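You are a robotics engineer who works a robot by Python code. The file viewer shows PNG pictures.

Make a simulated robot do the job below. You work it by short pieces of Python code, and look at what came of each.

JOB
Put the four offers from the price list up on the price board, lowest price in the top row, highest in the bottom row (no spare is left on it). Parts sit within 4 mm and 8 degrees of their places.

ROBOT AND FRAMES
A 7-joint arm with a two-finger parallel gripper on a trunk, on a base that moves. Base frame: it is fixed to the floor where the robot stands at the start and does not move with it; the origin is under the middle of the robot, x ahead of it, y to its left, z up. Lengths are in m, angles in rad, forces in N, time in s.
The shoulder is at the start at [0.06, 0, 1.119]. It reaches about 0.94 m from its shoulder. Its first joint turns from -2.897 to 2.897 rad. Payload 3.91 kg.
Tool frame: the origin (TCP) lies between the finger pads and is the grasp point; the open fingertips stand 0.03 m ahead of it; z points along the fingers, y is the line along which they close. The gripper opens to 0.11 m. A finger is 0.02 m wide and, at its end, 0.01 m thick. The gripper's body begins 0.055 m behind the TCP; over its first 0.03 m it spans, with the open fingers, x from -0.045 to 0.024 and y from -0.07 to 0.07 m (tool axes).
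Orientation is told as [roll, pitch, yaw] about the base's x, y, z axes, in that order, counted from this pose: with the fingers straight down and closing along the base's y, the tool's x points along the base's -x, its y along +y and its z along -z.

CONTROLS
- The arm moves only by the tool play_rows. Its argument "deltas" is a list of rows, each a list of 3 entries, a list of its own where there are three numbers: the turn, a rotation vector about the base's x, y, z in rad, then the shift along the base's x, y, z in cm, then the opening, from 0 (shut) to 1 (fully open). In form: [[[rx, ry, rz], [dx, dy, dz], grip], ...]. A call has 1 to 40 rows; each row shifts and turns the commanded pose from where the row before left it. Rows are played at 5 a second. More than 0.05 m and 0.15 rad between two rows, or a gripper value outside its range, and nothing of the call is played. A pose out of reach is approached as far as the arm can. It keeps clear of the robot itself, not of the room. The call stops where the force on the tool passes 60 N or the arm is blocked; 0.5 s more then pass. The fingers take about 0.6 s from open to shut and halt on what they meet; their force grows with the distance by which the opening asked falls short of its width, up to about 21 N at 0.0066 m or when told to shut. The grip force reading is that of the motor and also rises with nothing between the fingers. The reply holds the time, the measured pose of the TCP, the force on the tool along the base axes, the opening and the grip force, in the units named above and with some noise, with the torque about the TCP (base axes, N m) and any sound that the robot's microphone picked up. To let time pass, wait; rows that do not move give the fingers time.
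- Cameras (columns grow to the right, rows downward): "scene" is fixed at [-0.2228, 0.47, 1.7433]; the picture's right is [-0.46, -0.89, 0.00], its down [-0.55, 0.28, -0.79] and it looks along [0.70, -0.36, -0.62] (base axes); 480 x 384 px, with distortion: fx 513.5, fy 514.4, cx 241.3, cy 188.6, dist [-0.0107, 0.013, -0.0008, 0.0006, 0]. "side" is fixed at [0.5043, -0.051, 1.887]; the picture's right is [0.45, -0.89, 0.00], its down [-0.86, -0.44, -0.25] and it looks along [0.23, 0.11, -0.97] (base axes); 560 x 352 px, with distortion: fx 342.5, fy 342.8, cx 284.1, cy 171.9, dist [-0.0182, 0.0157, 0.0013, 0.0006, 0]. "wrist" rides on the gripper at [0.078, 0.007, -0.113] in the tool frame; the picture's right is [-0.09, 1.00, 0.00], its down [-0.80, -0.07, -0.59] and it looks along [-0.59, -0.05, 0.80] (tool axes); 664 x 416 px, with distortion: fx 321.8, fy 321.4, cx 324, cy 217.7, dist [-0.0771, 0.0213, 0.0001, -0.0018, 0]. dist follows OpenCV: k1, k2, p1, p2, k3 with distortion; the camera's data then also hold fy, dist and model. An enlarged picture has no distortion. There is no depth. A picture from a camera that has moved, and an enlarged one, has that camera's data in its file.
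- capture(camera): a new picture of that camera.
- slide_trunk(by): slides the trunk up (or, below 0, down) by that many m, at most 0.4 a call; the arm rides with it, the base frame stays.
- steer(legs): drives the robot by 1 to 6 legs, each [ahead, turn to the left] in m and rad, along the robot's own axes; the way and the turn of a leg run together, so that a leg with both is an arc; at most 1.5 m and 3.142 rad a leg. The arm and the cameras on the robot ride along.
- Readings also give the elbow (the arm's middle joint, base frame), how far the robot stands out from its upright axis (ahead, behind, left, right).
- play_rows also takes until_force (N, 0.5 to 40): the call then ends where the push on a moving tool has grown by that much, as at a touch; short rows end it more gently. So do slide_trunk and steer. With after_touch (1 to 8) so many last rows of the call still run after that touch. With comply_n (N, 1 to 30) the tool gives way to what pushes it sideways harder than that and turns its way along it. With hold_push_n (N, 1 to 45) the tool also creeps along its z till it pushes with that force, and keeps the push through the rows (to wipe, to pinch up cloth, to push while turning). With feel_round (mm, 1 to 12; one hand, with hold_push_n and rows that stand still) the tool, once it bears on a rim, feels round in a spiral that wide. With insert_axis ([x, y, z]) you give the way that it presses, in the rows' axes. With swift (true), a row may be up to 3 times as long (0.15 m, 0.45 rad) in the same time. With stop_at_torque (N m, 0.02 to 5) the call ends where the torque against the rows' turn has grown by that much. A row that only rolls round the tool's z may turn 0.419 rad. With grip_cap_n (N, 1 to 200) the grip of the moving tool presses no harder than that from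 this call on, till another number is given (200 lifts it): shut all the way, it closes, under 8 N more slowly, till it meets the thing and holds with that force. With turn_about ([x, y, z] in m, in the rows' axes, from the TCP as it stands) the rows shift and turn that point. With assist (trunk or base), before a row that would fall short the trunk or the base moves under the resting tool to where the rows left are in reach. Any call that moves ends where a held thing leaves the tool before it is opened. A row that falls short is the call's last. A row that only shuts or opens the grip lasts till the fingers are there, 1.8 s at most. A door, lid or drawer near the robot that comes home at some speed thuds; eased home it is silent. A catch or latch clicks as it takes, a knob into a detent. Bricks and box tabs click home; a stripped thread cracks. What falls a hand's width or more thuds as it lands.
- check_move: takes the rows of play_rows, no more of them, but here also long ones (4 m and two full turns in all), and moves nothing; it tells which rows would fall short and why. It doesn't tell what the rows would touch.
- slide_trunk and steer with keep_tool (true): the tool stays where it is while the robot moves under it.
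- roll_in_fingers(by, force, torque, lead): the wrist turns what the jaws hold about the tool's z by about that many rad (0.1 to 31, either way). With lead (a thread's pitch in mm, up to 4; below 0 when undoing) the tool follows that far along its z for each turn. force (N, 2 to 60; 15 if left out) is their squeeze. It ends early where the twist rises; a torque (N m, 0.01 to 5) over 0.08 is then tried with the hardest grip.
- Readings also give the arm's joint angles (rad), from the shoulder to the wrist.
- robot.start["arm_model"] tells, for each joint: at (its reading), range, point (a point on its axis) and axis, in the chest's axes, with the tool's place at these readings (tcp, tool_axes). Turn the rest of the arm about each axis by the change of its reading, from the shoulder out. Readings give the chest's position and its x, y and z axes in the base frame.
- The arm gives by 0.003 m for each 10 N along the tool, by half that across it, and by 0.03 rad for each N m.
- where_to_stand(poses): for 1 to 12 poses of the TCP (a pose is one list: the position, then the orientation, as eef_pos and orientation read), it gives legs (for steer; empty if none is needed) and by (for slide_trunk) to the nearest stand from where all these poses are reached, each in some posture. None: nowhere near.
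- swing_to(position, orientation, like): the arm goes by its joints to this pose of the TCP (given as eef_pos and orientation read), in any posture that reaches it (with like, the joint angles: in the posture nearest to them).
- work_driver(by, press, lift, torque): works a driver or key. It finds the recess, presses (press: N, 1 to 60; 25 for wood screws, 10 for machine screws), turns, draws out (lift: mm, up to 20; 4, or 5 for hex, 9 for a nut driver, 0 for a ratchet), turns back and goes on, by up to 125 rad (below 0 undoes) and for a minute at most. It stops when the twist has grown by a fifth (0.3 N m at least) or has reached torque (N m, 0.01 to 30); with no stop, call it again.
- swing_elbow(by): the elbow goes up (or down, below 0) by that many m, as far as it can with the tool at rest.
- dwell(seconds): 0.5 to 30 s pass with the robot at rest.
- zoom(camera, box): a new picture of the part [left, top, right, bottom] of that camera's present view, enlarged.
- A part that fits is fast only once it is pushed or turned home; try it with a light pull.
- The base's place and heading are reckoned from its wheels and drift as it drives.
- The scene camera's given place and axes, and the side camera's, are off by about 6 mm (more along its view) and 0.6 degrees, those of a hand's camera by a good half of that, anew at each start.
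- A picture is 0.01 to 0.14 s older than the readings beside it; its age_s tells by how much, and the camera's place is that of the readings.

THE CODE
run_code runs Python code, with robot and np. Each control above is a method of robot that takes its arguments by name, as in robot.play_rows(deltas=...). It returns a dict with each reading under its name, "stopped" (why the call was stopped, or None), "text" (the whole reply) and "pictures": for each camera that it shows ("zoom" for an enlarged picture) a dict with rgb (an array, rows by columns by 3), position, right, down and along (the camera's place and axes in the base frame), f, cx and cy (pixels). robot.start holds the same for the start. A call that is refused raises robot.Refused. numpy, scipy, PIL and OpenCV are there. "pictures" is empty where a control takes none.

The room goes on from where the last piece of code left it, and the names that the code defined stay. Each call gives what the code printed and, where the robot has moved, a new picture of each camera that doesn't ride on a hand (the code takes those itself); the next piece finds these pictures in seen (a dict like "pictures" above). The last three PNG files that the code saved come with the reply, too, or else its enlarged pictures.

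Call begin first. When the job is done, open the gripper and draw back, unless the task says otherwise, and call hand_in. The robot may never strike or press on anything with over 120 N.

Request:
begin()

```text
The code runs in /workdir/runs/start0.
clock: 0.0
eef_pos: [0.4135, -0.2288, 1.1916]
orientation: [0.0, 0.0, 0.0]
contact_force: [-0.3, 0.0, -0.4]
wrist_torque: [0.0, 0.0, -0.01]
finger_gap: 0.1099
grip_force: 0.1
joint angles: [0.784, 0.12, 0.229, 1.834, -0.03, 1.19, -0.546]
elbow: [0.1242, -0.053, 1.4892]
trunk travel left (down, up): [-0.564, 0.046]
robot x, y, heading: [-0.0032, -0.0013, 0.005]
stands out: [0.467, 0.25, 0.258, 0.299]
chest position: [0.0004, -0.0002, 1.1186]
chest axes: [[1.0, 0.0, 0.0], [0.0, 1.0, 0.0], [0.0, 0.0, 1.0]]
at 0 s; pictures: scene, side
```

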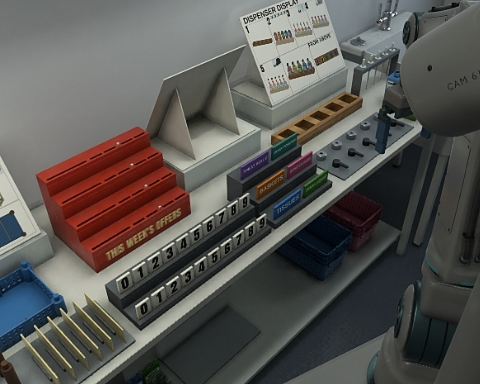

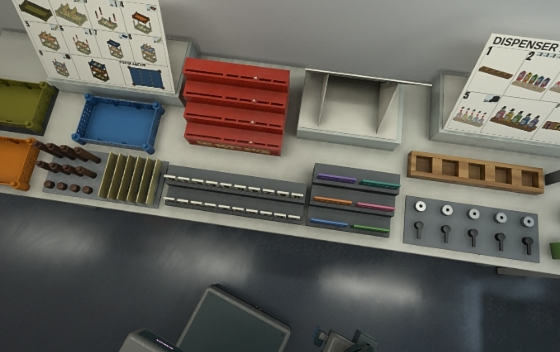

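```python
from PIL import Image
print(robot.start.keys())
print(robot.start['text'])
print(robot.start['arm_model'])
for k,v in robot.start['pictures'].items():
    print(k,{a:b for a,b in v.items() if a!='rgb'})
r=robot.zoom(camera='scene',box=[20,110,220,270]); Image.fromarray(r['pictures']['zoom']['rgb']).save('a.png')
r=robot.zoom(camera='scene',box=[200,110,360,240]); Image.fromarray(r['pictures']['zoom']['rgb']).save('b.png')
r=robot.capture(camera='wrist'); Image.fromarray(r['pictures']['wrist']['rgb']).save('c.png')
print({a:b for a,b in r['pictures']['wrist'].items() if a!='rgb'})
```

```text
dict_keys(['stopped', 'text', 'clock', 'eef_pos', 'orientation', 'contact_force', 'wrist_torque', 'finger_gap', 'grip_force', 'joint angles', 'elbow', 'trunk travel left (down, up)', 'robot x, y, heading', 'stands out', 'chest position', 'chest axes', 'pictures', 'arm_model'])
clock: 0.0
eef_pos: [0.4135, -0.2288, 1.1916]
orientation: [0.0, 0.0, 0.0]
contact_force: [-0.3, 0.0, -0.4]
wrist_torque: [0.0, 0.0, -0.01]
finger_gap: 0.1099
grip_force: 0.1
joint angles: [0.784, 0.12, 0.229, 1.834, -0.03, 1.19, -0.546]
elbow: [0.1242, -0.053, 1.4892]
trunk travel left (down, up): [-0.564, 0.046]
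robot x, y, heading: [-0.0032, -0.0013, 0.005]
stands out: [0.467, 0.25, 0.258, 0.299]
chest position: [0.0004, -0.0002, 1.1186]
chest axes: [[1.0, 0.0, 0.0], [0.0, 1.0, 0.0], [0.0, 0.0, 1.0]]
{'at': [0.78418, 0.1206, 0.22829, 1.83382, -0.0295, 1.19031, -0.54664], 'range': [[-2.86234, 2.86234], [-1.46608, 2.05949], [-2.56563, 2.56563], [0.03491, 2.56563], [-2.86234, 2.86234], [-2.00713, 2.00713], [-3.00197, 3.00197]], 'point': [[0.06, 0.0, -0.1599], [0.06, 0.0, 0.0001], [0.0697, -0.0097, 0.1132], [0.1242, -0.052, 0.3729], [0.2245, -0.1143, 0.3664], [0.4133, -0.2292, 0.278], [0.4133, -0.2292, 0.208]], 'axis': [[0.0, 0.0, -1.0], [0.7063, 0.708, 0.0], [0.0851, -0.0849, 0.9927], [0.5289, 0.8482, 0.0272], [0.7932, -0.4827, -0.3713], [0.5198, 0.8543, -0.0002], [-0.0001, -0.0002, -1.0]], 'slides': [False, False, False, False, False, False, False], 'tcp': [0.4132, -0.2293, 0.073], 'tool_axes': [[-1.0, 0.0, 0.0001], [0.0, 1.0, -0.0002], [-0.0001, -0.0002, -1.0]]}
scene {'position': array([-0.2228,  0.47  ,  1.7433]), 'right': array([-0.4577, -0.8891,  0.    ]), 'down': array([-0.5491,  0.2827, -0.7865]), 'along': array([ 0.6993, -0.36  , -0.6176]), 'f': 513.5, 'cx': 241.3, 'cy': 188.6, 'fy': 514.4, 'dist': array([-0.0107,  0.013 , -0.0008,  0.0006,  0.    ]), 'model': 'radial', 'age_s': 0.035}
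wrist {'position': array([ 0.3347, -0.2219,  1.3056]), 'right': array([ 8.860e-02,  9.961e-01, -4.000e-04]), 'down': array([ 0.8005, -0.0709,  0.5952]), 'along': array([ 0.5929, -0.053 , -0.8036]), 'f': 321.8, 'cx': 324.0, 'cy': 217.7, 'fy': 321.4, 'dist': array([-0.0771,  0.0213,  0.0001, -0.0018,  0.    ]), 'model': 'radial', 'age_s': 0.053}
side {'position': array([ 0.5043, -0.051 ,  1.887 ]), 'right': array([ 0.4504, -0.8929,  0.    ]), 'down': array([-0.8635, -0.4355, -0.2545]), 'along': array([ 0.2272,  0.1146, -0.9671]), 'f': 342.5, 'cx': 284.1, 'cy': 171.9, 'fy': 342.8, 'dist': array([-0.0182,  0.0157,  0.0013,  0.0006,  0.    ]), 'model': 'radial', 'age_s': 0.021}
{'position': array([ 0.3347, -0.2219,  1.3056]), 'right': array([ 8.860e-02,  9.961e-01, -4.000e-04]), 'down': array([ 0.8005, -0.0709,  0.5952]), 'along': array([ 0.5929, -0.053 , -0.8036]), 'f': 321.8, 'cx': 324.0, 'cy': 217.7, 'fy': 321.4, 'dist': array([-0.0771,  0.0213,  0.0001, -0.0018,  0.    ]), 'model': 'radial', 'age_s': 0.053}
at 0 s; pictures: a.png, b.png, c.png
```

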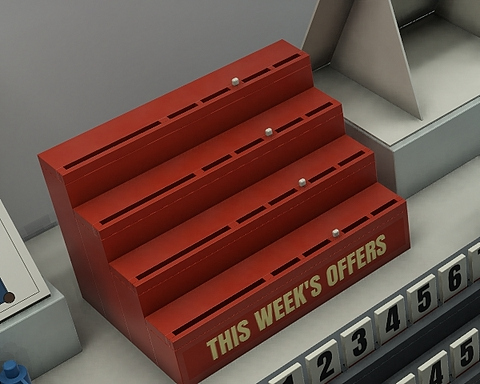

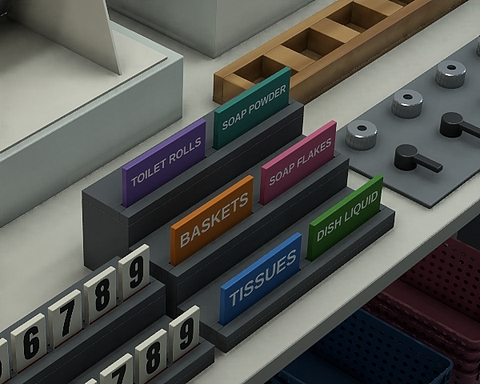

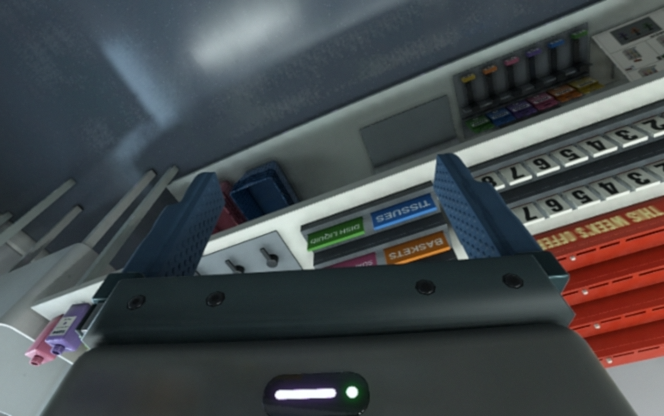

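```python
def Z(cam,box,name):
    r=robot.zoom(camera=cam,box=box); p=r['pictures']['zoom']; Image.fromarray(p['rgb']).save(name); return p
p=Z('scene',[130,30,290,190],'a.png'); print(p['rgb'].shape)
p=Z('side',[170,40,450,216],'b.png'); print(p['rgb'].shape, {a:b for a,b in p.items() if a!='rgb'})
p=Z('scene',[90,170,290,330],'c.png')
```

```text
(384, 480, 3)
(350, 560, 3) {'position': array([ 0.5043, -0.051 ,  1.887 ]), 'right': array([ 0.4504, -0.8929,  0.    ]), 'down': array([-0.8635, -0.4355, -0.2545]), 'along': array([ 0.2272,  0.1146, -0.9671]), 'f': 678.2, 'cx': 228.5, 'cy': 262.6, 'age_s': 0.021}
at 0 s; pictures: a.png, b.png, c.png
```

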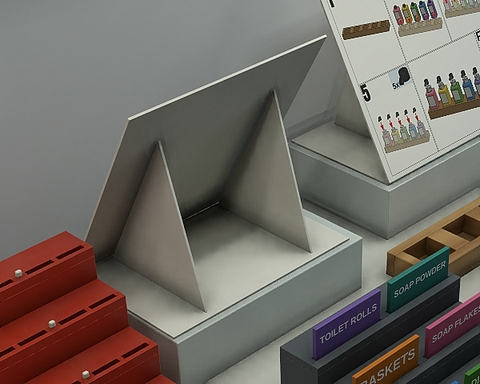

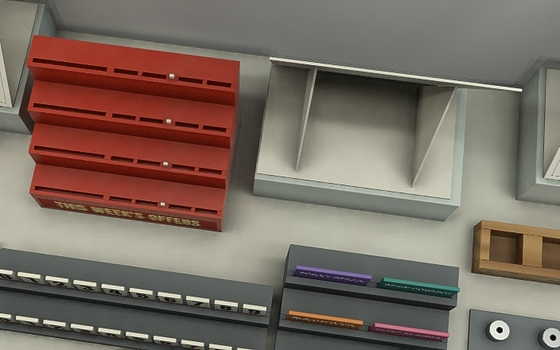

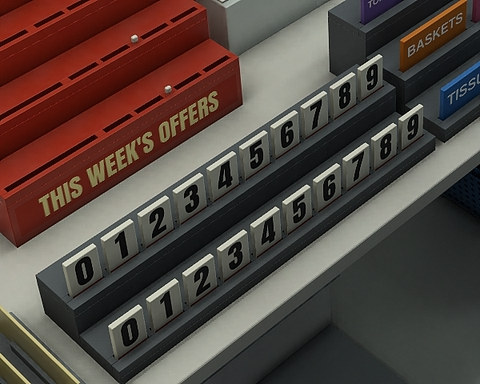

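```python
import cv2
from scipy.spatial.transform import Rotation as Rot
def ray(p,uv):
    u,v=uv
    if 'dist' in p and p['dist'] is not None:
        K=np.array([[p['f'],0,p['cx']],[0,p.get('fy',p['f']),p['cy']],[0,0,1]])
        x,y=cv2.undistortPoints(np.array([[[u,v]]],float),K,np.array(p['dist'],float))[0,0]
    else:
        x=(u-p['cx'])/p['f']; y=(v-p['cy'])/p.get('fy',p['f'])
    d=np.array(p['along'])+x*np.array(p['right'])+y*np.array(p['down'])
    return np.array(p['position']),d/np.linalg.norm(d)
def proj(p,X):
    X=np.atleast_2d(X)-np.array(p['position'])
    c=np.stack([X@p['right'],X@p['down'],X@p['along']],1)
    x=c[:,0]/c[:,2]; y=c[:,1]/c[:,2]
    if 'dist' in p and p['dist'] is not None:
        k1,k2,p1,p2,k3=p['dist']; r2=x*x+y*y; s=1+k1*r2+k2*r2*r2+k3*r2**3
        x,y=x*s+2*p1*x*y+p2*(r2+2*x*x), y*s+p1*(r2+2*y*y)+2*p2*x*y
    return np.stack([p['f']*x+p['cx'],p.get('fy',p['f'])*y+p['cy']],1)
def tri(obs):
    A=np.zeros((3,3));b=np.zeros(3);R=[]
    for p,uv in obs:
        o,d=ray(p,uv);M=np.eye(3)-np.outer(d,d);A+=M;b+=M@o;R.append((o,M))
    X=np.linalg.solve(A,b)
    return X,[round(float(np.linalg.norm(M@(X-o)))*1000,1) for o,M in R]
def onz(p,uv,z):
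    o,d=ray(p,uv); return o+d*(z-o[2])/d[2]
np.set_printoptions(precision=4,suppress=True,linewidth=160)
sA=robot.zoom(camera='scene',box=[20,110,220,270])['pictures']['zoom']
sB=robot.zoom(camera='scene',box=[130,30,290,190])['pictures']['zoom']
sC=robot.zoom(camera='scene',box=[200,110,360,240])['pictures']['zoom']
sD=robot.zoom(camera='scene',box=[90,170,290,330])['pictures']['zoom']
dA=robot.zoom(camera='side',box=[170,40,450,216])['pictures']['zoom']
for n,a,b in [('dot4',(235,81),(171,76)),('dot3',(268,131),(168,121)),('dot2',(302,182),(165,164)),('dot1',(336,232),(162,204)),('board back left',(38,155),(33,36)),('board back right',(283,40),(240,61)),('board fl',(174,343),(30,194)),('board fr',(407,199),(223,217))]:
    print(n,tri([(sA,a),(dA,b)]))
for n,a,b in [('list tl',(129,118),(271,58)),('list tr',(326,36),(522,90)),('plinth fl',(177,345),(254,179)),('plinth fr',(362,237),(461,206))]:
    print(n,tri([(sB,a),(dA,b)]))
for n,a,b in [('toilet l',(124,166),(296,267)),('toilet r',(206,120),(371,276)),('soap r',(290,68),(459,288))]:
    print(n,tri([(sC,a),(dA,b)]))
p=Z('side',[150,140,410,260],'a.png'); dB=p
```

```text
dot4 (array([0.9156, 0.2465, 1.0171]), [3.5, 3.5])
dot3 (array([0.8685, 0.2304, 0.9754]), [3.4, 3.4])
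dot2 (array([0.8205, 0.2139, 0.933 ]), [3.7, 3.7])
dot1 (array([0.7729, 0.1976, 0.8922]), [4.3, 4.3])
board back left (array([0.8852, 0.4592, 1.0106]), [3.9, 3.9])
board back right (array([0.9852, 0.1709, 1.01  ]), [3.8, 3.8])
board fl (array([0.6971, 0.3934, 0.8827]), [3.9, 3.9])
board fr (array([0.7987, 0.1048, 0.8851]), [4.3, 4.3])
list tl (array([0.9229, 0.1019, 1.162 ]), [2.1, 2.1])
list tr (array([ 1.019 , -0.1817,  1.1618]), [1.7, 1.7])
plinth fl (array([0.8741, 0.0891, 0.8942]), [3.4, 3.4])
plinth fr (array([ 0.978 , -0.2147,  0.8972]), [1.7, 1.7])
toilet l (array([ 0.7594, -0.0312,  0.9532]), [2.8, 2.8])
toilet r (array([ 0.7952, -0.1335,  0.9499]), [4.8, 4.8])
soap r (array([ 0.8353, -0.2513,  0.9506]), [4.4, 4.4])
at 0 s; pictures: a.png
```

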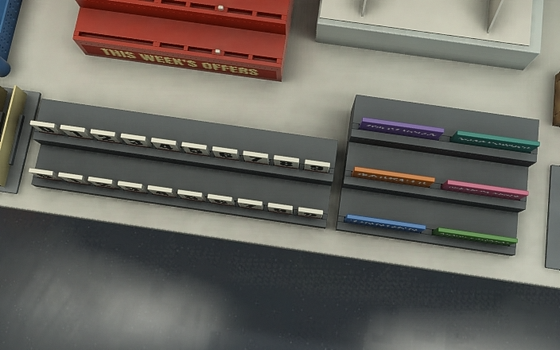

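```python
A0=0.335
def B(X,a=None):
    a=A0 if a is None else a
    X=np.asarray(X,float); c,s=np.cos(a),np.sin(a)
    return np.stack([X[...,0]*c+X[...,1]*s,-X[...,0]*s+X[...,1]*c,X[...,2]],-1)
def W(X,a=None):
    a=A0 if a is None else a
    return B(X,-a)
S=robot.start['pictures']
print('board foot',B(tri([(sA,(407,249)),(dA,(221,231))])[0]))
for z in (0.82,0.83,0.84):
    print(z,[B(onz(S['side'],uv,z)) for uv in [(0,193),(280,235),(550,274)]],B(onz(S['scene'],(200,310),z)))
print('back',B(onz(dA,(255,55),0.83)))
Image.fromarray(S['side']['rgb']).resize((1120,704),Image.LANCZOS).save('a.png')
Image.fromarray(S['scene']['rgb']).resize((960,768),Image.LANCZOS).save('b.png')
```

```text
board foot [ 0.7889 -0.1592  0.8132]
0.82 [array([0.5504, 0.7127, 0.82  ]), array([ 0.5376, -0.1908,  0.82  ]), array([ 0.5303, -1.0081,  0.82  ])] [0.5185 0.0475 0.82  ]
0.83 [array([0.5496, 0.704 , 0.83  ]), array([ 0.5369, -0.1911,  0.83  ]), array([ 0.5297, -1.0007,  0.83  ])] [0.5123 0.0526 0.83  ]
0.84 [array([0.5487, 0.6953, 0.84  ]), array([ 0.5361, -0.1913,  0.84  ]), array([ 0.529 , -0.9932,  0.84  ])] [0.5061 0.0577 0.84  ]
back [ 1.1143 -0.1738  0.83  ]
at 0 s; pictures: a.png, b.png
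```

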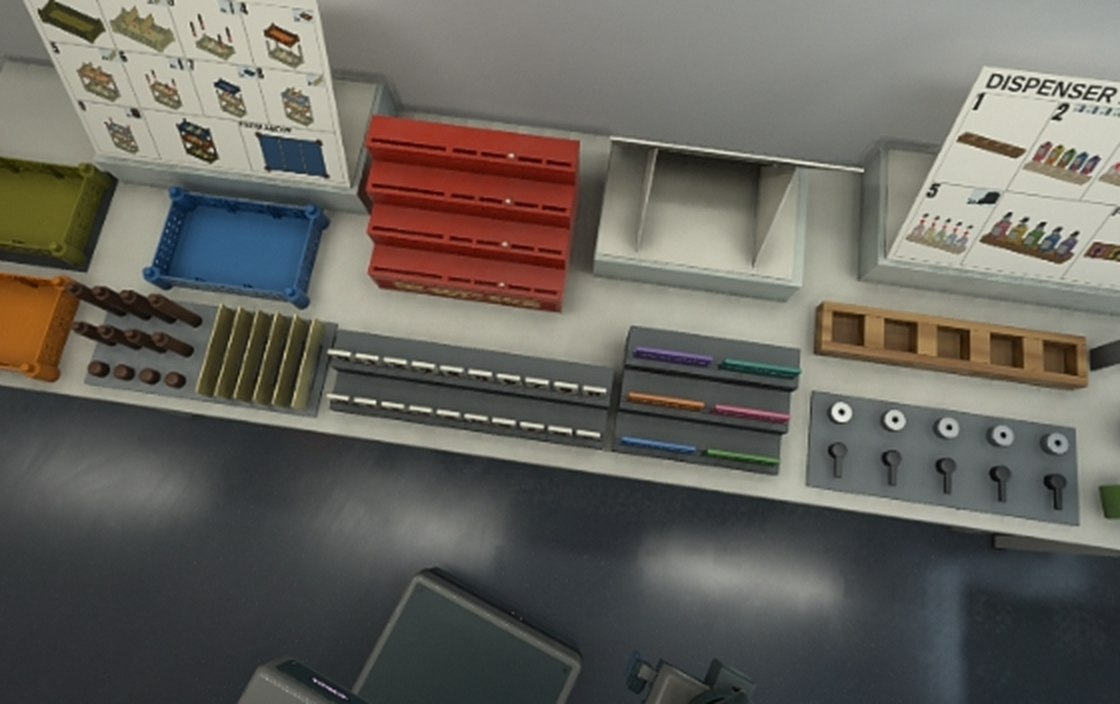

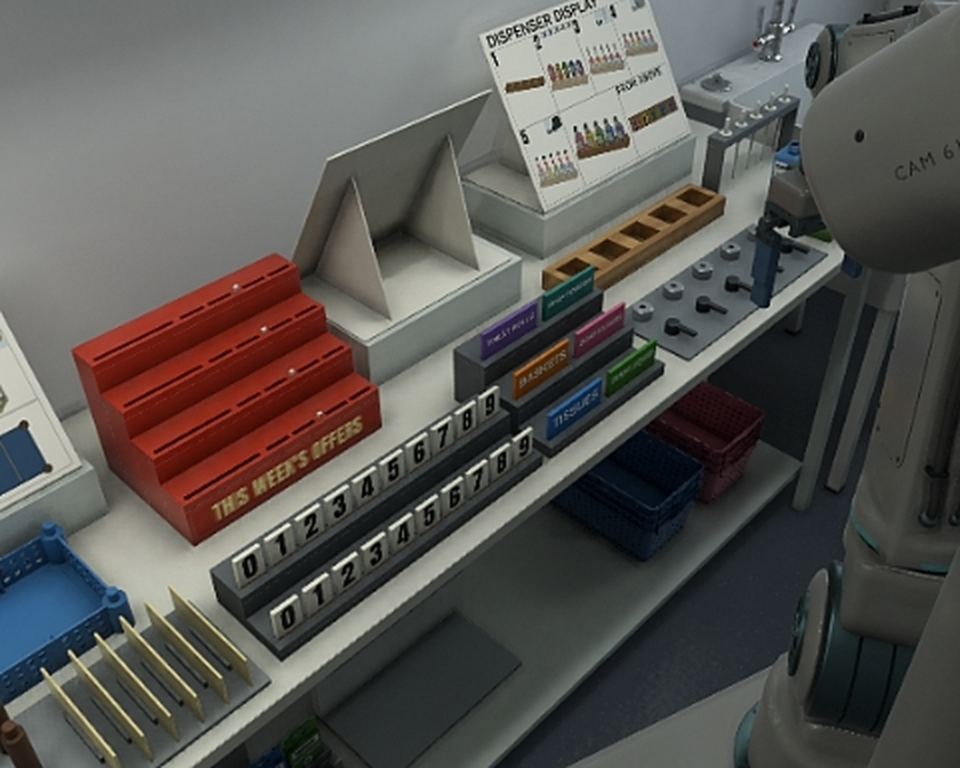

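```python
for z in (0.15,0.2,0.25,0.3,0.35):
    print(z,onz(S['side'],(215,285),z),onz(S['side'],(290,329),z))
def pose(b,yaw,pitch=0,roll=0): return list(W(b))+[roll,pitch,A0+yaw]
for yaw in (np.pi/2,-np.pi/2):
    ps=[pose([0.95,0.08,1.12],yaw),pose([0.95,-0.14,1.12],yaw),pose([0.58,0.0,0.88],yaw),pose([0.58,-0.45,0.88],yaw),pose([0.58,0.2,0.88],yaw)]
    print(robot.where_to_stand(poses=ps)['text'])
print(robot.where_to_stand(poses=[pose([0.93,-0.3,1.25],np.pi)])['text'])
```

```text
0.15 [0.2579 0.199  0.15  ] [ 0.2457 -0.2121  0.15  ]
0.2 [0.265  0.1918 0.2   ] [ 0.2532 -0.2075  0.2   ]
0.25 [0.2721 0.1846 0.25  ] [ 0.2606 -0.2029  0.25  ]
0.3 [0.2792 0.1774 0.3   ] [ 0.2681 -0.1982  0.3   ]
0.35 [0.2863 0.1702 0.35  ] [ 0.2755 -0.1936  0.35  ]
legs: [[0.3, 0.0], [0.0, 1.571]]
by: 0.0
legs: [[0.3, 0.0], [0.0, 1.571]]
by: 0.0
legs: [[0.0, -0.197], [0.3824, 0.0], [0.0, 0.459]]
by: 0.0
at 0 s; pictures: scene, side
```

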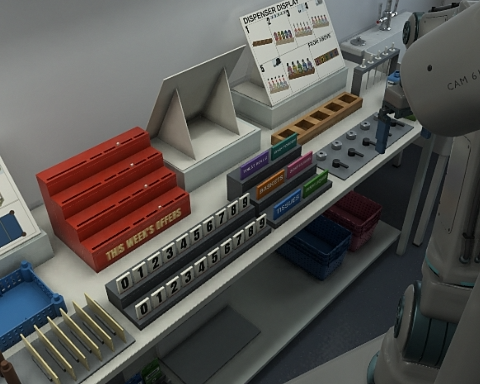

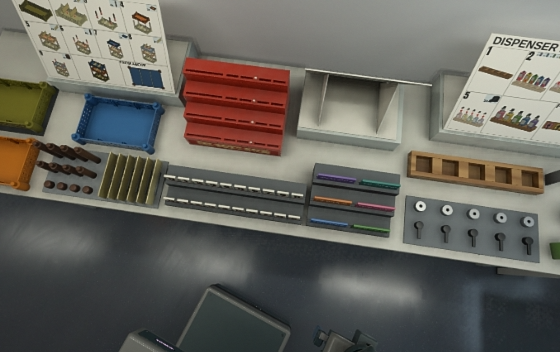

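```python
from scipy.optimize import least_squares
AM=robot.start['arm_model']
q0=np.array(AM['at']); PT=np.array(AM['point']); AX=np.array(AM['axis']); AX/=np.linalg.norm(AX,axis=1)[:,None]; RG=np.array(AM['range'])
R0=np.diag([-1.,1,-1])
def fk(q):
    R=np.eye(3); t=np.zeros(3); pts=[]
    for i in range(7):
        pts.append(R@PT[i]+t)
        Ri=Rot.from_rotvec(AX[i]*(q[i]-q0[i])).as_matrix()
        t=R@(PT[i]-Ri@PT[i])+t; R=R@Ri
    return R@np.array(AM['tcp'])+t, R@R0, np.array(pts)
def Rof(o): return Rot.from_euler('xyz',o).as_matrix()@R0
def ik(p,R,qi):
    def f(q):
        a,b,_=fk(q); return np.r_[(a-p)*10,Rot.from_matrix(b@R.T).as_rotvec(),0.003*(q-qi)]
    s=least_squares(f,np.clip(qi,RG[:,0]+.01,RG[:,1]-.01),bounds=(RG[:,0],RG[:,1]))
    a,b,_=fk(s.x); return s.x,np.linalg.norm(a-p)
qi=np.array([0,0.5,0,1.5,0,1.1,0])
for su in (0.2,0.23):
  for yaw in (np.pi/2,-np.pi/2):
    for b in ([0.95,0.08,1.12],[0.95,0.08,1.06],[0.58,-0.1,0.88],[0.58,-0.45,0.88],[0.58,0.2,0.88],[0.8,0,0.92]):
        q,e=ik(np.array(b)-[su,-0.08,1.16],Rof([0,0,yaw]),qi); print(su,round(yaw,2),b,q,round(e,4))
```

```text
0.2 1.57 [0.95, 0.08, 1.12] [-0.1892  1.1152  0.1666  0.4793 -0.1495  1.5525 -1.3051] 0.0
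0.2 1.57 [0.95, 0.08, 1.06] [-0.1635  1.1179  0.2093  0.6509 -0.1913  1.3847 -1.2789] 0.0
0.2 1.57 [0.58, -0.1, 0.88] [ 0.1343  0.6773  0.0779  2.4211 -0.8331  0.0659 -0.8124] 0.0
0.2 1.57 [0.58, -0.45, 0.88] [ 1.17    0.8855  0.4027  1.8703 -0.6556  0.5206 -1.8893] 0.0
0.2 1.57 [0.58, 0.2, 0.88] [-0.5174  0.7764  0.239   2.0924 -0.5362  0.3308 -0.3693] 0.0
0.2 1.57 [0.8, 0, 0.92] [ 0.1108  0.878   0.3655  1.6679 -0.4524  0.6804 -1.0807] 0.0
0.2 -1.57 [0.95, 0.08, 1.12] [-0.2657  1.1167 -0.1646  0.4759  0.148   1.5545  1.7613] 0.0
0.2 -1.57 [0.95, 0.08, 1.06] [-0.2917  1.1188 -0.2084  0.6488  0.1908  1.386   1.7348] 0.0
0.2 -1.57 [0.58, -0.1, 0.88] [-0.003   0.6772 -0.071   2.4204  0.7772  0.0636  0.7421] 0.0
0.2 -1.57 [0.58, -0.45, 0.88] [ 0.6388  0.8605 -0.2809  1.8692  0.4743  0.478   0.3182] 0.0
0.2 -1.57 [0.58, 0.2, 0.88] [-1.0261  0.7998 -0.3658  2.0924  0.7594  0.3821  1.6138] 0.0
0.2 -1.57 [0.8, 0, 0.92] [-0.4137  0.881  -0.3784  1.6672  0.4677  0.6847  1.3637] 0.0
0.23 1.57 [0.95, 0.08, 1.12] [-0.1372  0.946   0.2558  0.8288 -0.2103  1.3863 -1.2428] 0.0
0.23 1.57 [0.95, 0.08, 1.06] [-0.1211  0.9875  0.2721  0.9257 -0.2384  1.254  -1.2218] 0.0
0.23 1.57 [0.58, -0.1, 0.88] [ 0.4736  0.7212  0.4294  2.5092 -1.7169  0.2816  0.0095] 0.0
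0.23 1.57 [0.58, -0.45, 0.88] [ 1.2254  0.8603  0.401   1.9389 -0.6916  0.4821 -1.8935] 0.0
0.23 1.57 [0.58, 0.2, 0.88] [-0.5943  0.749   0.2013  2.1649 -0.5286  0.2736 -0.316 ] 0.0
0.23 1.57 [0.8, 0, 0.92] [ 0.1203  0.829   0.3714  1.7852 -0.4802  0.6178 -1.0324] 0.0
0.23 -1.57 [0.95, 0.08, 1.12] [-0.3351  0.946  -0.2474  0.8274  0.2036  1.3868  1.7213] 0.0
0.23 -1.57 [0.95, 0.08, 1.06] [-0.3528  0.9878 -0.2684  0.9244  0.2353  1.2547  1.6988] 0.0
0.23 -1.57 [0.58, -0.1, 0.88] [-0.3701  0.7322 -0.4661  2.5086  1.7072  0.3081 -0.1312] 0.0
0.23 -1.57 [0.58, -0.45, 0.88] [ 0.6952  0.8326 -0.2633  1.9379  0.4776  0.4321  0.2567] 0.0
0.23 -1.57 [0.58, 0.2, 0.88] [-1.0661  0.7732 -0.3469  2.1649  0.812   0.3337  1.6   ] 0.0
0.23 -1.57 [0.8, 0, 0.92] [-0.4426  0.8326 -0.3867  1.7846  0.4988  0.623   1.3292] 0.0
at 0 s; pictures: none, as the robot has not moved
```

```python
r=robot.steer(legs=[[0,-0.505],[0.135,0],[0,0.835]])
print(r['text'])
x,y,h=r['robot x, y, heading']; b=B([x,y,0]); print(b)
r=robot.steer(legs=[[0.21-b[0],0]])
print(r['text'])
```

```text
clock: 5.1
eef_pos: [0.5896, -0.134, 1.1906]
orientation: [-0.002, 0.0, 0.36]
contact_force: [1.0, 0.7, 0.7]
wrist_torque: [0.0, 0.03, 0.01]
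finger_gap: 0.1099
grip_force: 0.0
joint angles: [0.782, 0.122, 0.227, 1.833, -0.03, 1.189, -0.546]
elbow: [0.2547, -0.0721, 1.4909]
trunk travel left (down, up): [-0.564, 0.046]
robot x, y, heading: [0.1192, -0.0663, 0.362]
stands out: [0.468, 0.258, 0.258, 0.3]
chest position: [0.1209, -0.0651, 1.1193]
chest axes: [[0.936, 0.3519, -0.0001], [-0.3519, 0.936, 0.0001], [0.0001, 0.0, 1.0]]
[ 0.0908 -0.1018  0.    ]
clock: 6.8
eef_pos: [0.7004, -0.0912, 1.1916]
orientation: [-0.002, 0.0, 0.362]
contact_force: [0.6, -0.3, 0.0]
wrist_torque: [0.01, 0.01, -0.01]
finger_gap: 0.1099
grip_force: 0.2
joint angles: [0.782, 0.122, 0.227, 1.833, -0.03, 1.19, -0.546]
elbow: [0.3677, -0.0266, 1.4923]
trunk travel left (down, up): [-0.564, 0.046]
robot x, y, heading: [0.2338, -0.0218, 0.36]
stands out: [0.467, 0.255, 0.258, 0.299]
chest position: [0.2317, -0.0224, 1.1172]
chest axes: [[0.9356, 0.3531, 0.0003], [-0.3531, 0.9356, 0.0], [-0.0003, -0.0001, 1.0]]
at 7 s; pictures: scene, side
```

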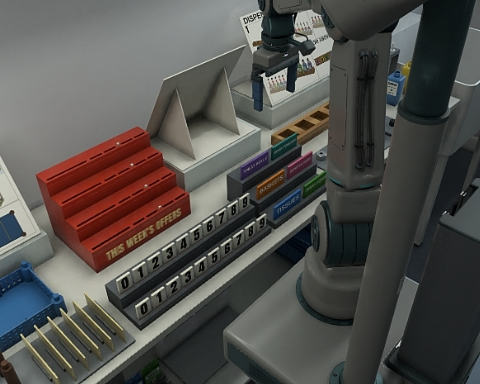

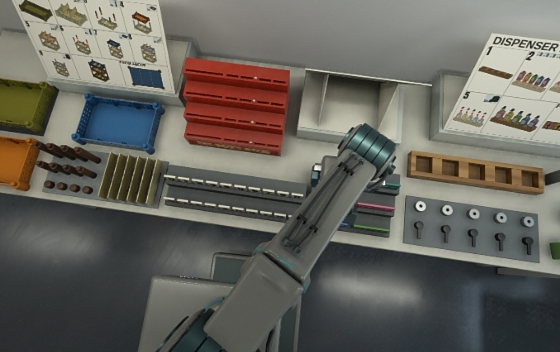

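```python
ST={'r':r,'grip':1.0}
def cur():
    r=ST['r']; return np.array(r['eef_pos']),Rof(r['orientation'])
def rows_to(p,R,grip=None,step=0.035,astep=0.12,p0=None,R0_=None,n=None):
    if p0 is None: p0,R0_=cur()
    g=ST['grip'] if grip is None else grip
    d=np.array(p)-p0; w=Rot.from_matrix(R@R0_.T).as_rotvec()
    if n is None: n=int(max(1,np.ceil(np.linalg.norm(d)/step),np.ceil(np.linalg.norm(w)/astep)))
    return [[list(map(float,w/n)),list(map(float,d/n*100)),float(g)] for _ in range(n)]
def play(rows,**k):
    r=robot.play_rows(deltas=rows,**k); ST['r']=r; ST['grip']=rows[-1][2]
    if r['stopped']: print('STOPPED:',r['stopped'])
    return r
def Rb(yaw,tilt=0,side=0):
    # tilt>0: fingers lean toward the wall ; side>0: fingers lean to the left
    return Rot.from_euler('z',A0).as_matrix()@Rot.from_euler('y',-tilt).as_matrix()@Rot.from_euler('x',side).as_matrix()@Rot.from_euler('z',yaw).as_matrix()@R0
def stat(r=None):
    r=r or ST['r']; o=np.array(r['orientation'])
    print('t',r['clock'],'B',B(r['eef_pos']),'o',o-[0,0,A0],'F',B(r['contact_force']).round(1),'gap',r['finger_gap'],r['grip_force'],'q',r['joint angles'],'trunk',r['trunk travel left (down, up)'])
def go(b,R,**k):
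    kk={a:k.pop(a) for a in ('step','astep','grip') if a in k}
    r=play(rows_to(W(b),R,**kk),**k); return r
def cap(name=None,scale=1):
    p=robot.capture(camera='wrist')['pictures']['wrist']
    if name:
        im=Image.fromarray(p['rgb']); 
        if scale!=1: im=im.resize((int(im.width*scale),int(im.height*scale)),Image.LANCZOS)
        im.save(name)
    return p
r=robot.slide_trunk(by=0.04); ST['r']=r; stat()
rows=rows_to(W([0.72,-0.33,1.29]),Rb(-1.5)); print(robot.check_move(deltas=rows)['text'])
rows2=rows_to(W([0.93,-0.35,1.25]),Rb(-3.0,0.35),p0=W([0.72,-0.33,1.29]),R0_=Rb(-1.5)); print(robot.check_move(deltas=rows+rows2)['text'])
rows=rows_to(W([0.72,-0.33,1.29]),Rb(1.5)); 
rows2=rows_to(W([0.93,-0.35,1.25]),Rb(3.0,0.35),p0=W([0.72,-0.33,1.29]),R0_=Rb(1.5)); print(robot.check_move(deltas=rows+rows2)['text'])
```

```text
t 7.8 B [ 0.6305 -0.3161  1.2313] o [-0.002  0.     0.027] F [-0.8  0.2 -0.4] gap 0.1099 0.0 q [0.78, 0.12, 0.225, 1.829, -0.03, 1.196, -0.546] trunk [-0.604, 0.006]
every row is in reach
every row is in reach
every row is in reach
at 8 s; pictures: scene, side
```

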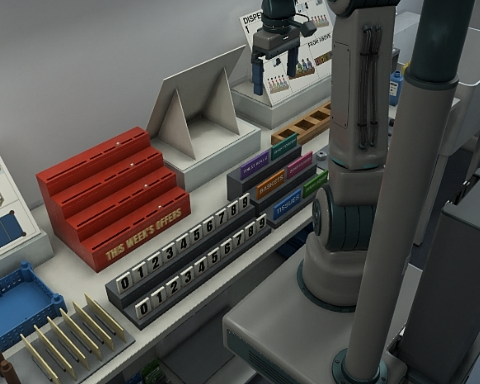

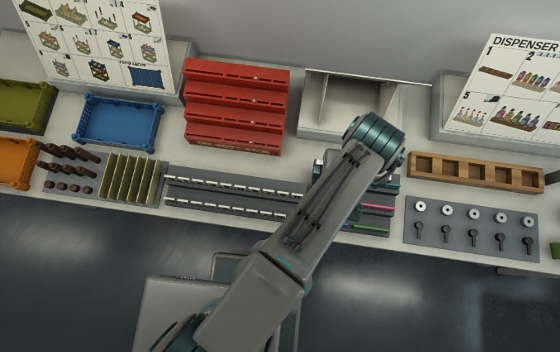

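```python
go([0.72,-0.33,1.29],Rb(-1.5)); stat(); w1=cap('a.png')
go([0.93,-0.35,1.26],Rb(-3.0,0.3)); stat(); w2=cap('b.png',1.5)
```

```text
t 10.9 B [ 0.7208 -0.3294  1.2892] o [ 0.004  0.002 -1.502] F [-0.5 -0.2 -0.4] gap 0.1099 0.1 q [0.548, 0.318, 0.058, 1.395, -0.014, 1.429, 1.035] trunk [-0.604, 0.006]
t 14.2 B [ 0.9302 -0.3471  1.2592] o [ 0.041  0.297 -2.991] F [ 0.4  0.8 -0.1] gap 0.1099 0.1 q [0.374, 0.824, -0.152, 0.674, 0.243, 1.381, 2.548] trunk [-0.604, 0.006]
at 14 s; pictures: scene, side, a.png, b.png
```

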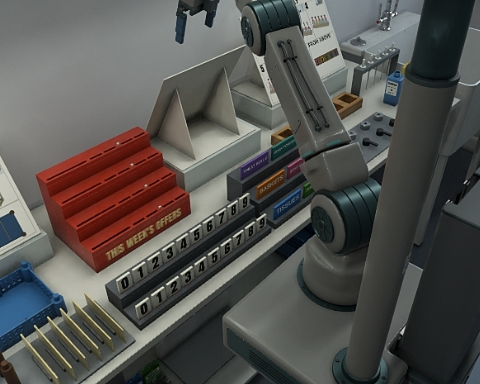

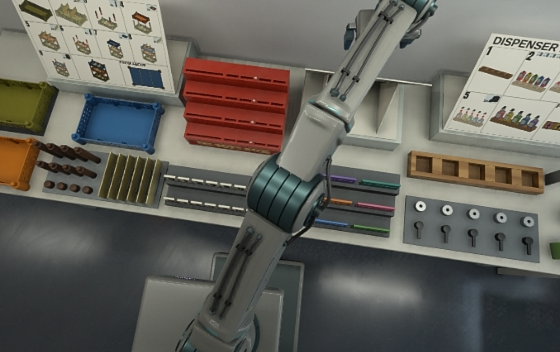

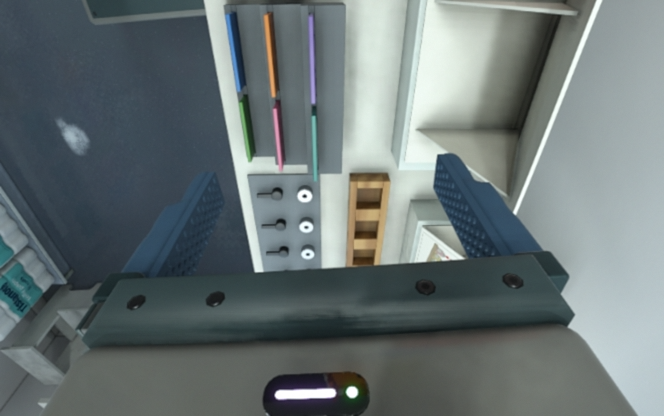

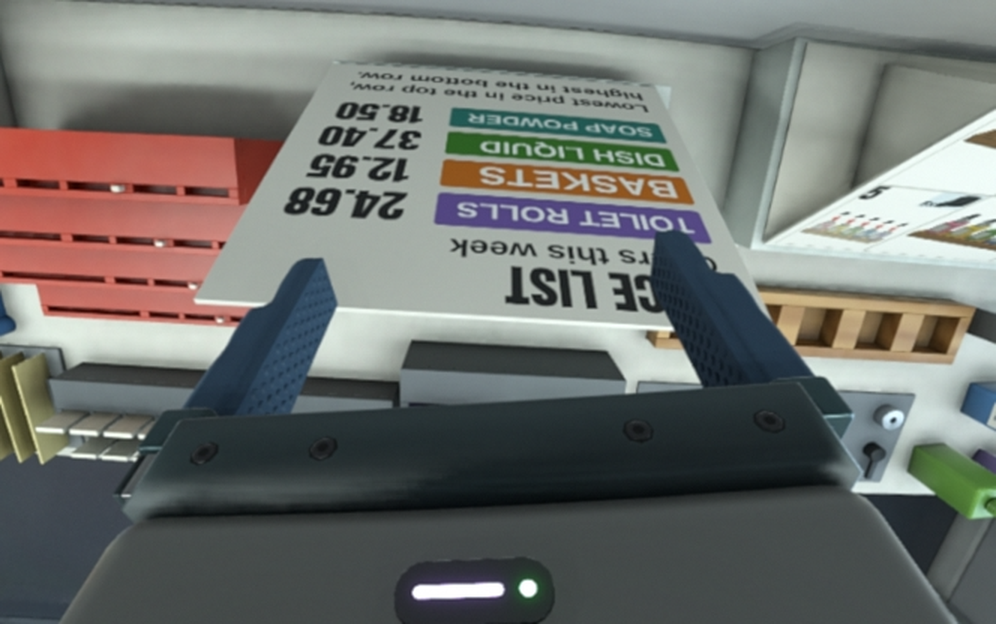

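```python
p=robot.zoom(camera='wrist',box=[150,25,500,235])['pictures']['zoom']
Image.fromarray(p['rgb']).rotate(180).resize((1100,900),Image.LANCZOS).save('a.png')
p=robot.zoom(camera='wrist',box=[170,40,330,160])['pictures']['zoom']
Image.fromarray(p['rgb']).rotate(180).resize((700,800),Image.LANCZOS).save('b.png')
```

```text
at 14 s; pictures: a.png, b.png
```

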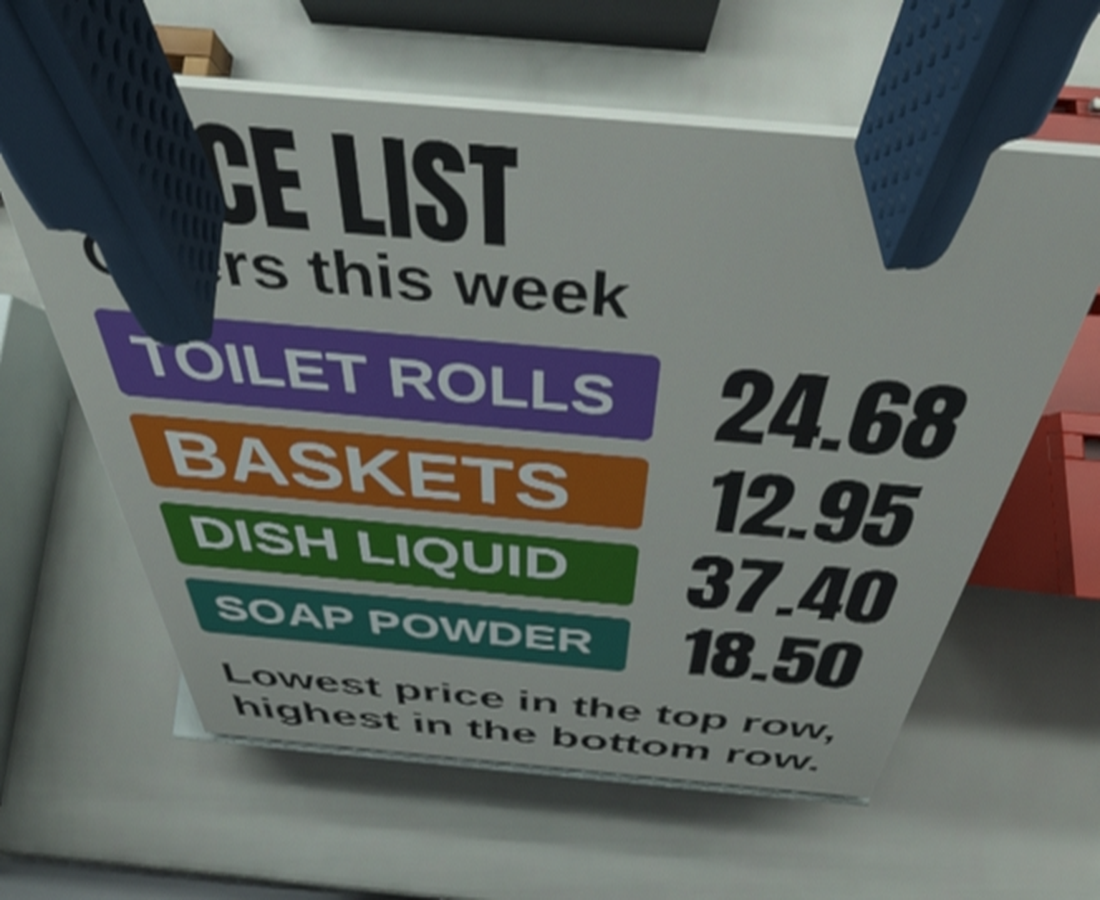

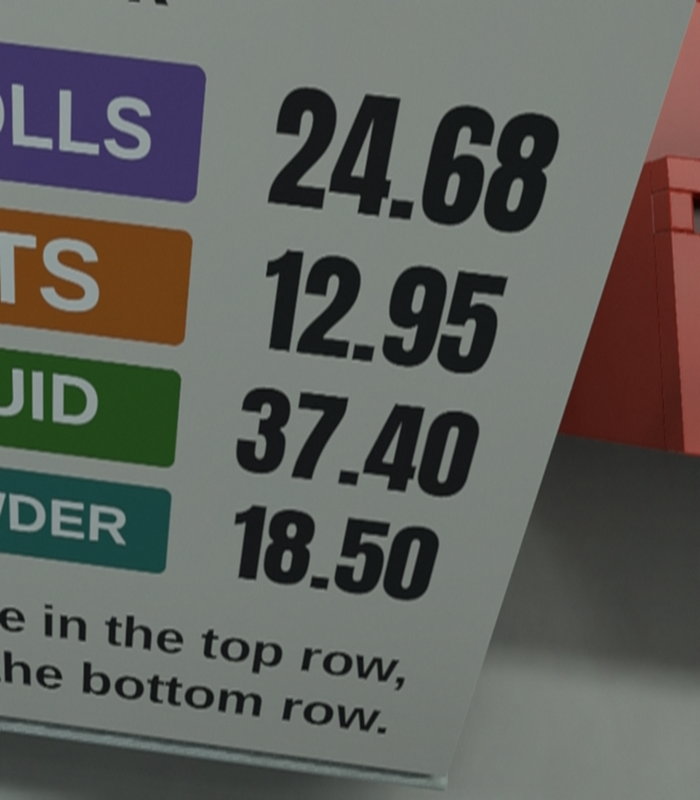

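```python
YW=-np.pi/2
go([0.75,-0.25,1.29],Rb(YW)); stat()
V={}
def still(n=3): return play([[[0,0,0],[0,0,0],ST['grip']]]*n)
def view(key,b,R,name=None):
    go(b,R); still(); stat()
    p=cap(name,1.5); p['r']={k:v for k,v in ST['r'].items() if k!='pictures'}; V[key]=p; return p
view('b1',[0.85,0.03,1.2],Rb(YW),'a.png');
view('b2',[0.66,0.08,1.15],Rb(YW),'b.png');
for i in range(5):
    r=robot.dwell(seconds=0.5); print(r['eef_pos'],r['orientation'],r['contact_force'])
```

```text
t 17.2 B [ 0.7526 -0.2515  1.2921] o [ 0.001 -0.001 -1.568] F [-0.1  0.8  0.2] gap 0.1099 0.1 q [0.379, 0.312, 0.049, 1.401, -0.014, 1.428, 1.265] trunk [-0.604, 0.006]
t 20.3 B [0.8464 0.0293 1.1992] o [ 0.001  0.001 -1.57 ] F [-0.6  0.2 -0.8] gap 0.1099 0.1 q [-0.066, 0.585, 0.199, 1.25, -0.112, 1.318, 1.857] trunk [-0.604, 0.006]
t 22.7 B [0.6615 0.079  1.1503] o [ 0.001 -0.001 -1.57 ] F [-0.  -0.7  0.1] gap 0.1099 0.0 q [-0.188, 0.22, 0.236, 1.955, -0.061, 0.974, 2.049] trunk [-0.604, 0.006]
[0.5988, 0.2921, 1.1503] [0.001, -0.001, -1.235] [-0.6, 0.8, -0.2]
[0.5988, 0.2921, 1.1503] [0.001, -0.001, -1.235] [0.1, -0.7, 0.0]
[0.5988, 0.2921, 1.1503] [0.001, -0.001, -1.235] [-0.1, 0.5, 0.5]
[0.5988, 0.2921, 1.1503] [0.001, -0.001, -1.235] [0.1, -0.1, -0.2]
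[0.5988, 0.2921, 1.1503] [0.001, -0.001, -1.235] [0.0, -0.3, 0.1]
at 25 s; pictures: scene, side, a.png, b.png
```

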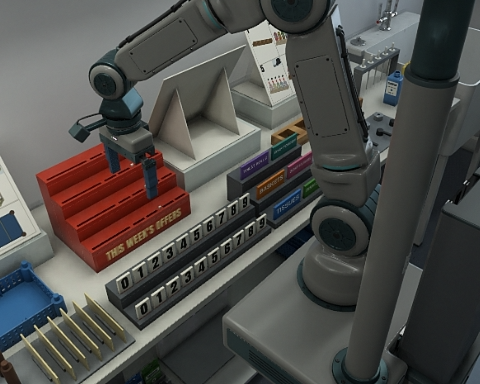

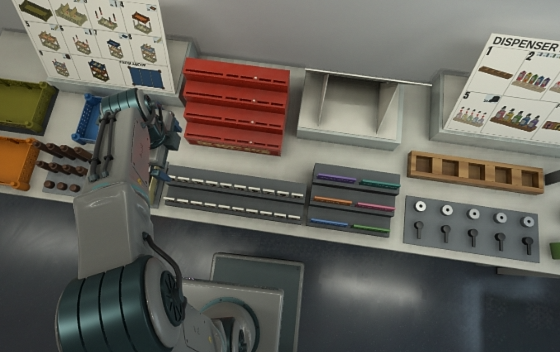

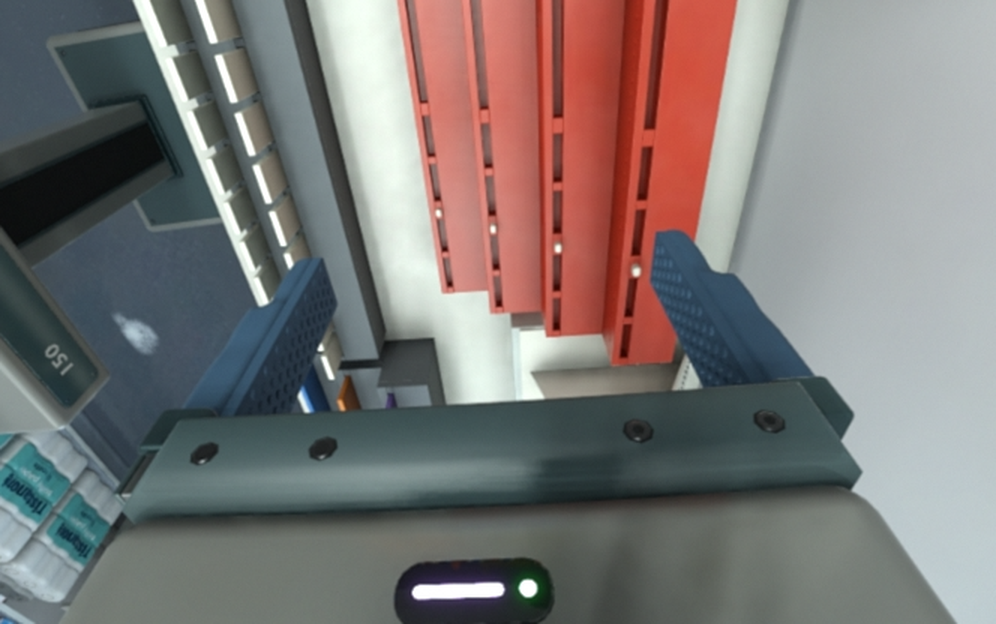

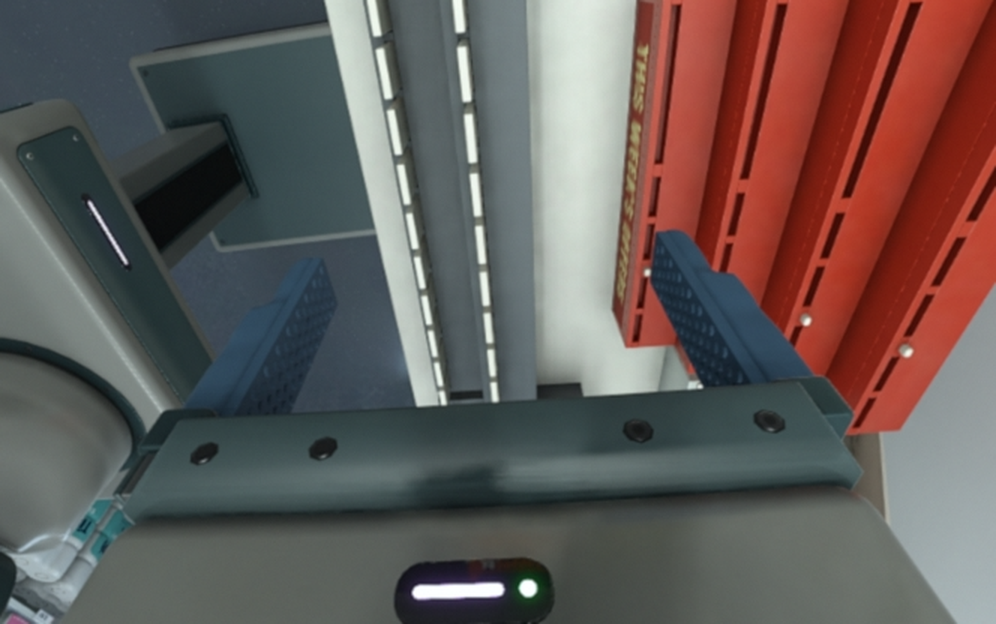

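```python
def zm(box,name=None,scale=1):
    p=robot.zoom(camera='wrist',box=[int(round(x)) for x in box])['pictures']['zoom']
    p['r']={k:v for k,v in ST['r'].items() if k!='pictures'}
    if name:
        im=Image.fromarray(p['rgb'])
        if scale!=1: im=im.resize((int(im.width*scale),int(im.height*scale)),Image.LANCZOS)
        im.save(name)
    return p
p=zm([200,0,440,150],'a.png',1.5); print({a:b for a,b in p.items() if a not in('rgb','r')},p['rgb'].shape)
view('b3',[0.83,-0.06,1.06],Rb(YW),'b.png')
p=zm([230,60,440,192],'c.png',1.5)
```

```text
{'position': array([0.5805, 0.3693, 1.2647]), 'right': array([0.9694, 0.2455, 0.0013]), 'down': array([ 0.1968, -0.7802,  0.5936]), 'along': array([ 0.1467, -0.5752, -0.8047]), 'f': 837.2, 'cx': 341.4, 'cy': 591.9, 'age_s': 0.056} (415, 664, 3)
t 27.9 B [ 0.8294 -0.057   1.0595] o [ 0.001 -0.002 -1.581] F [ 0.  -0.2  0. ] gap 0.1099 0.1 q [0.061, 0.639, 0.155, 1.574, -0.113, 0.937, 1.737] trunk [-0.604, 0.006]
at 28 s; pictures: scene, side, a.png, b.png, c.png
```

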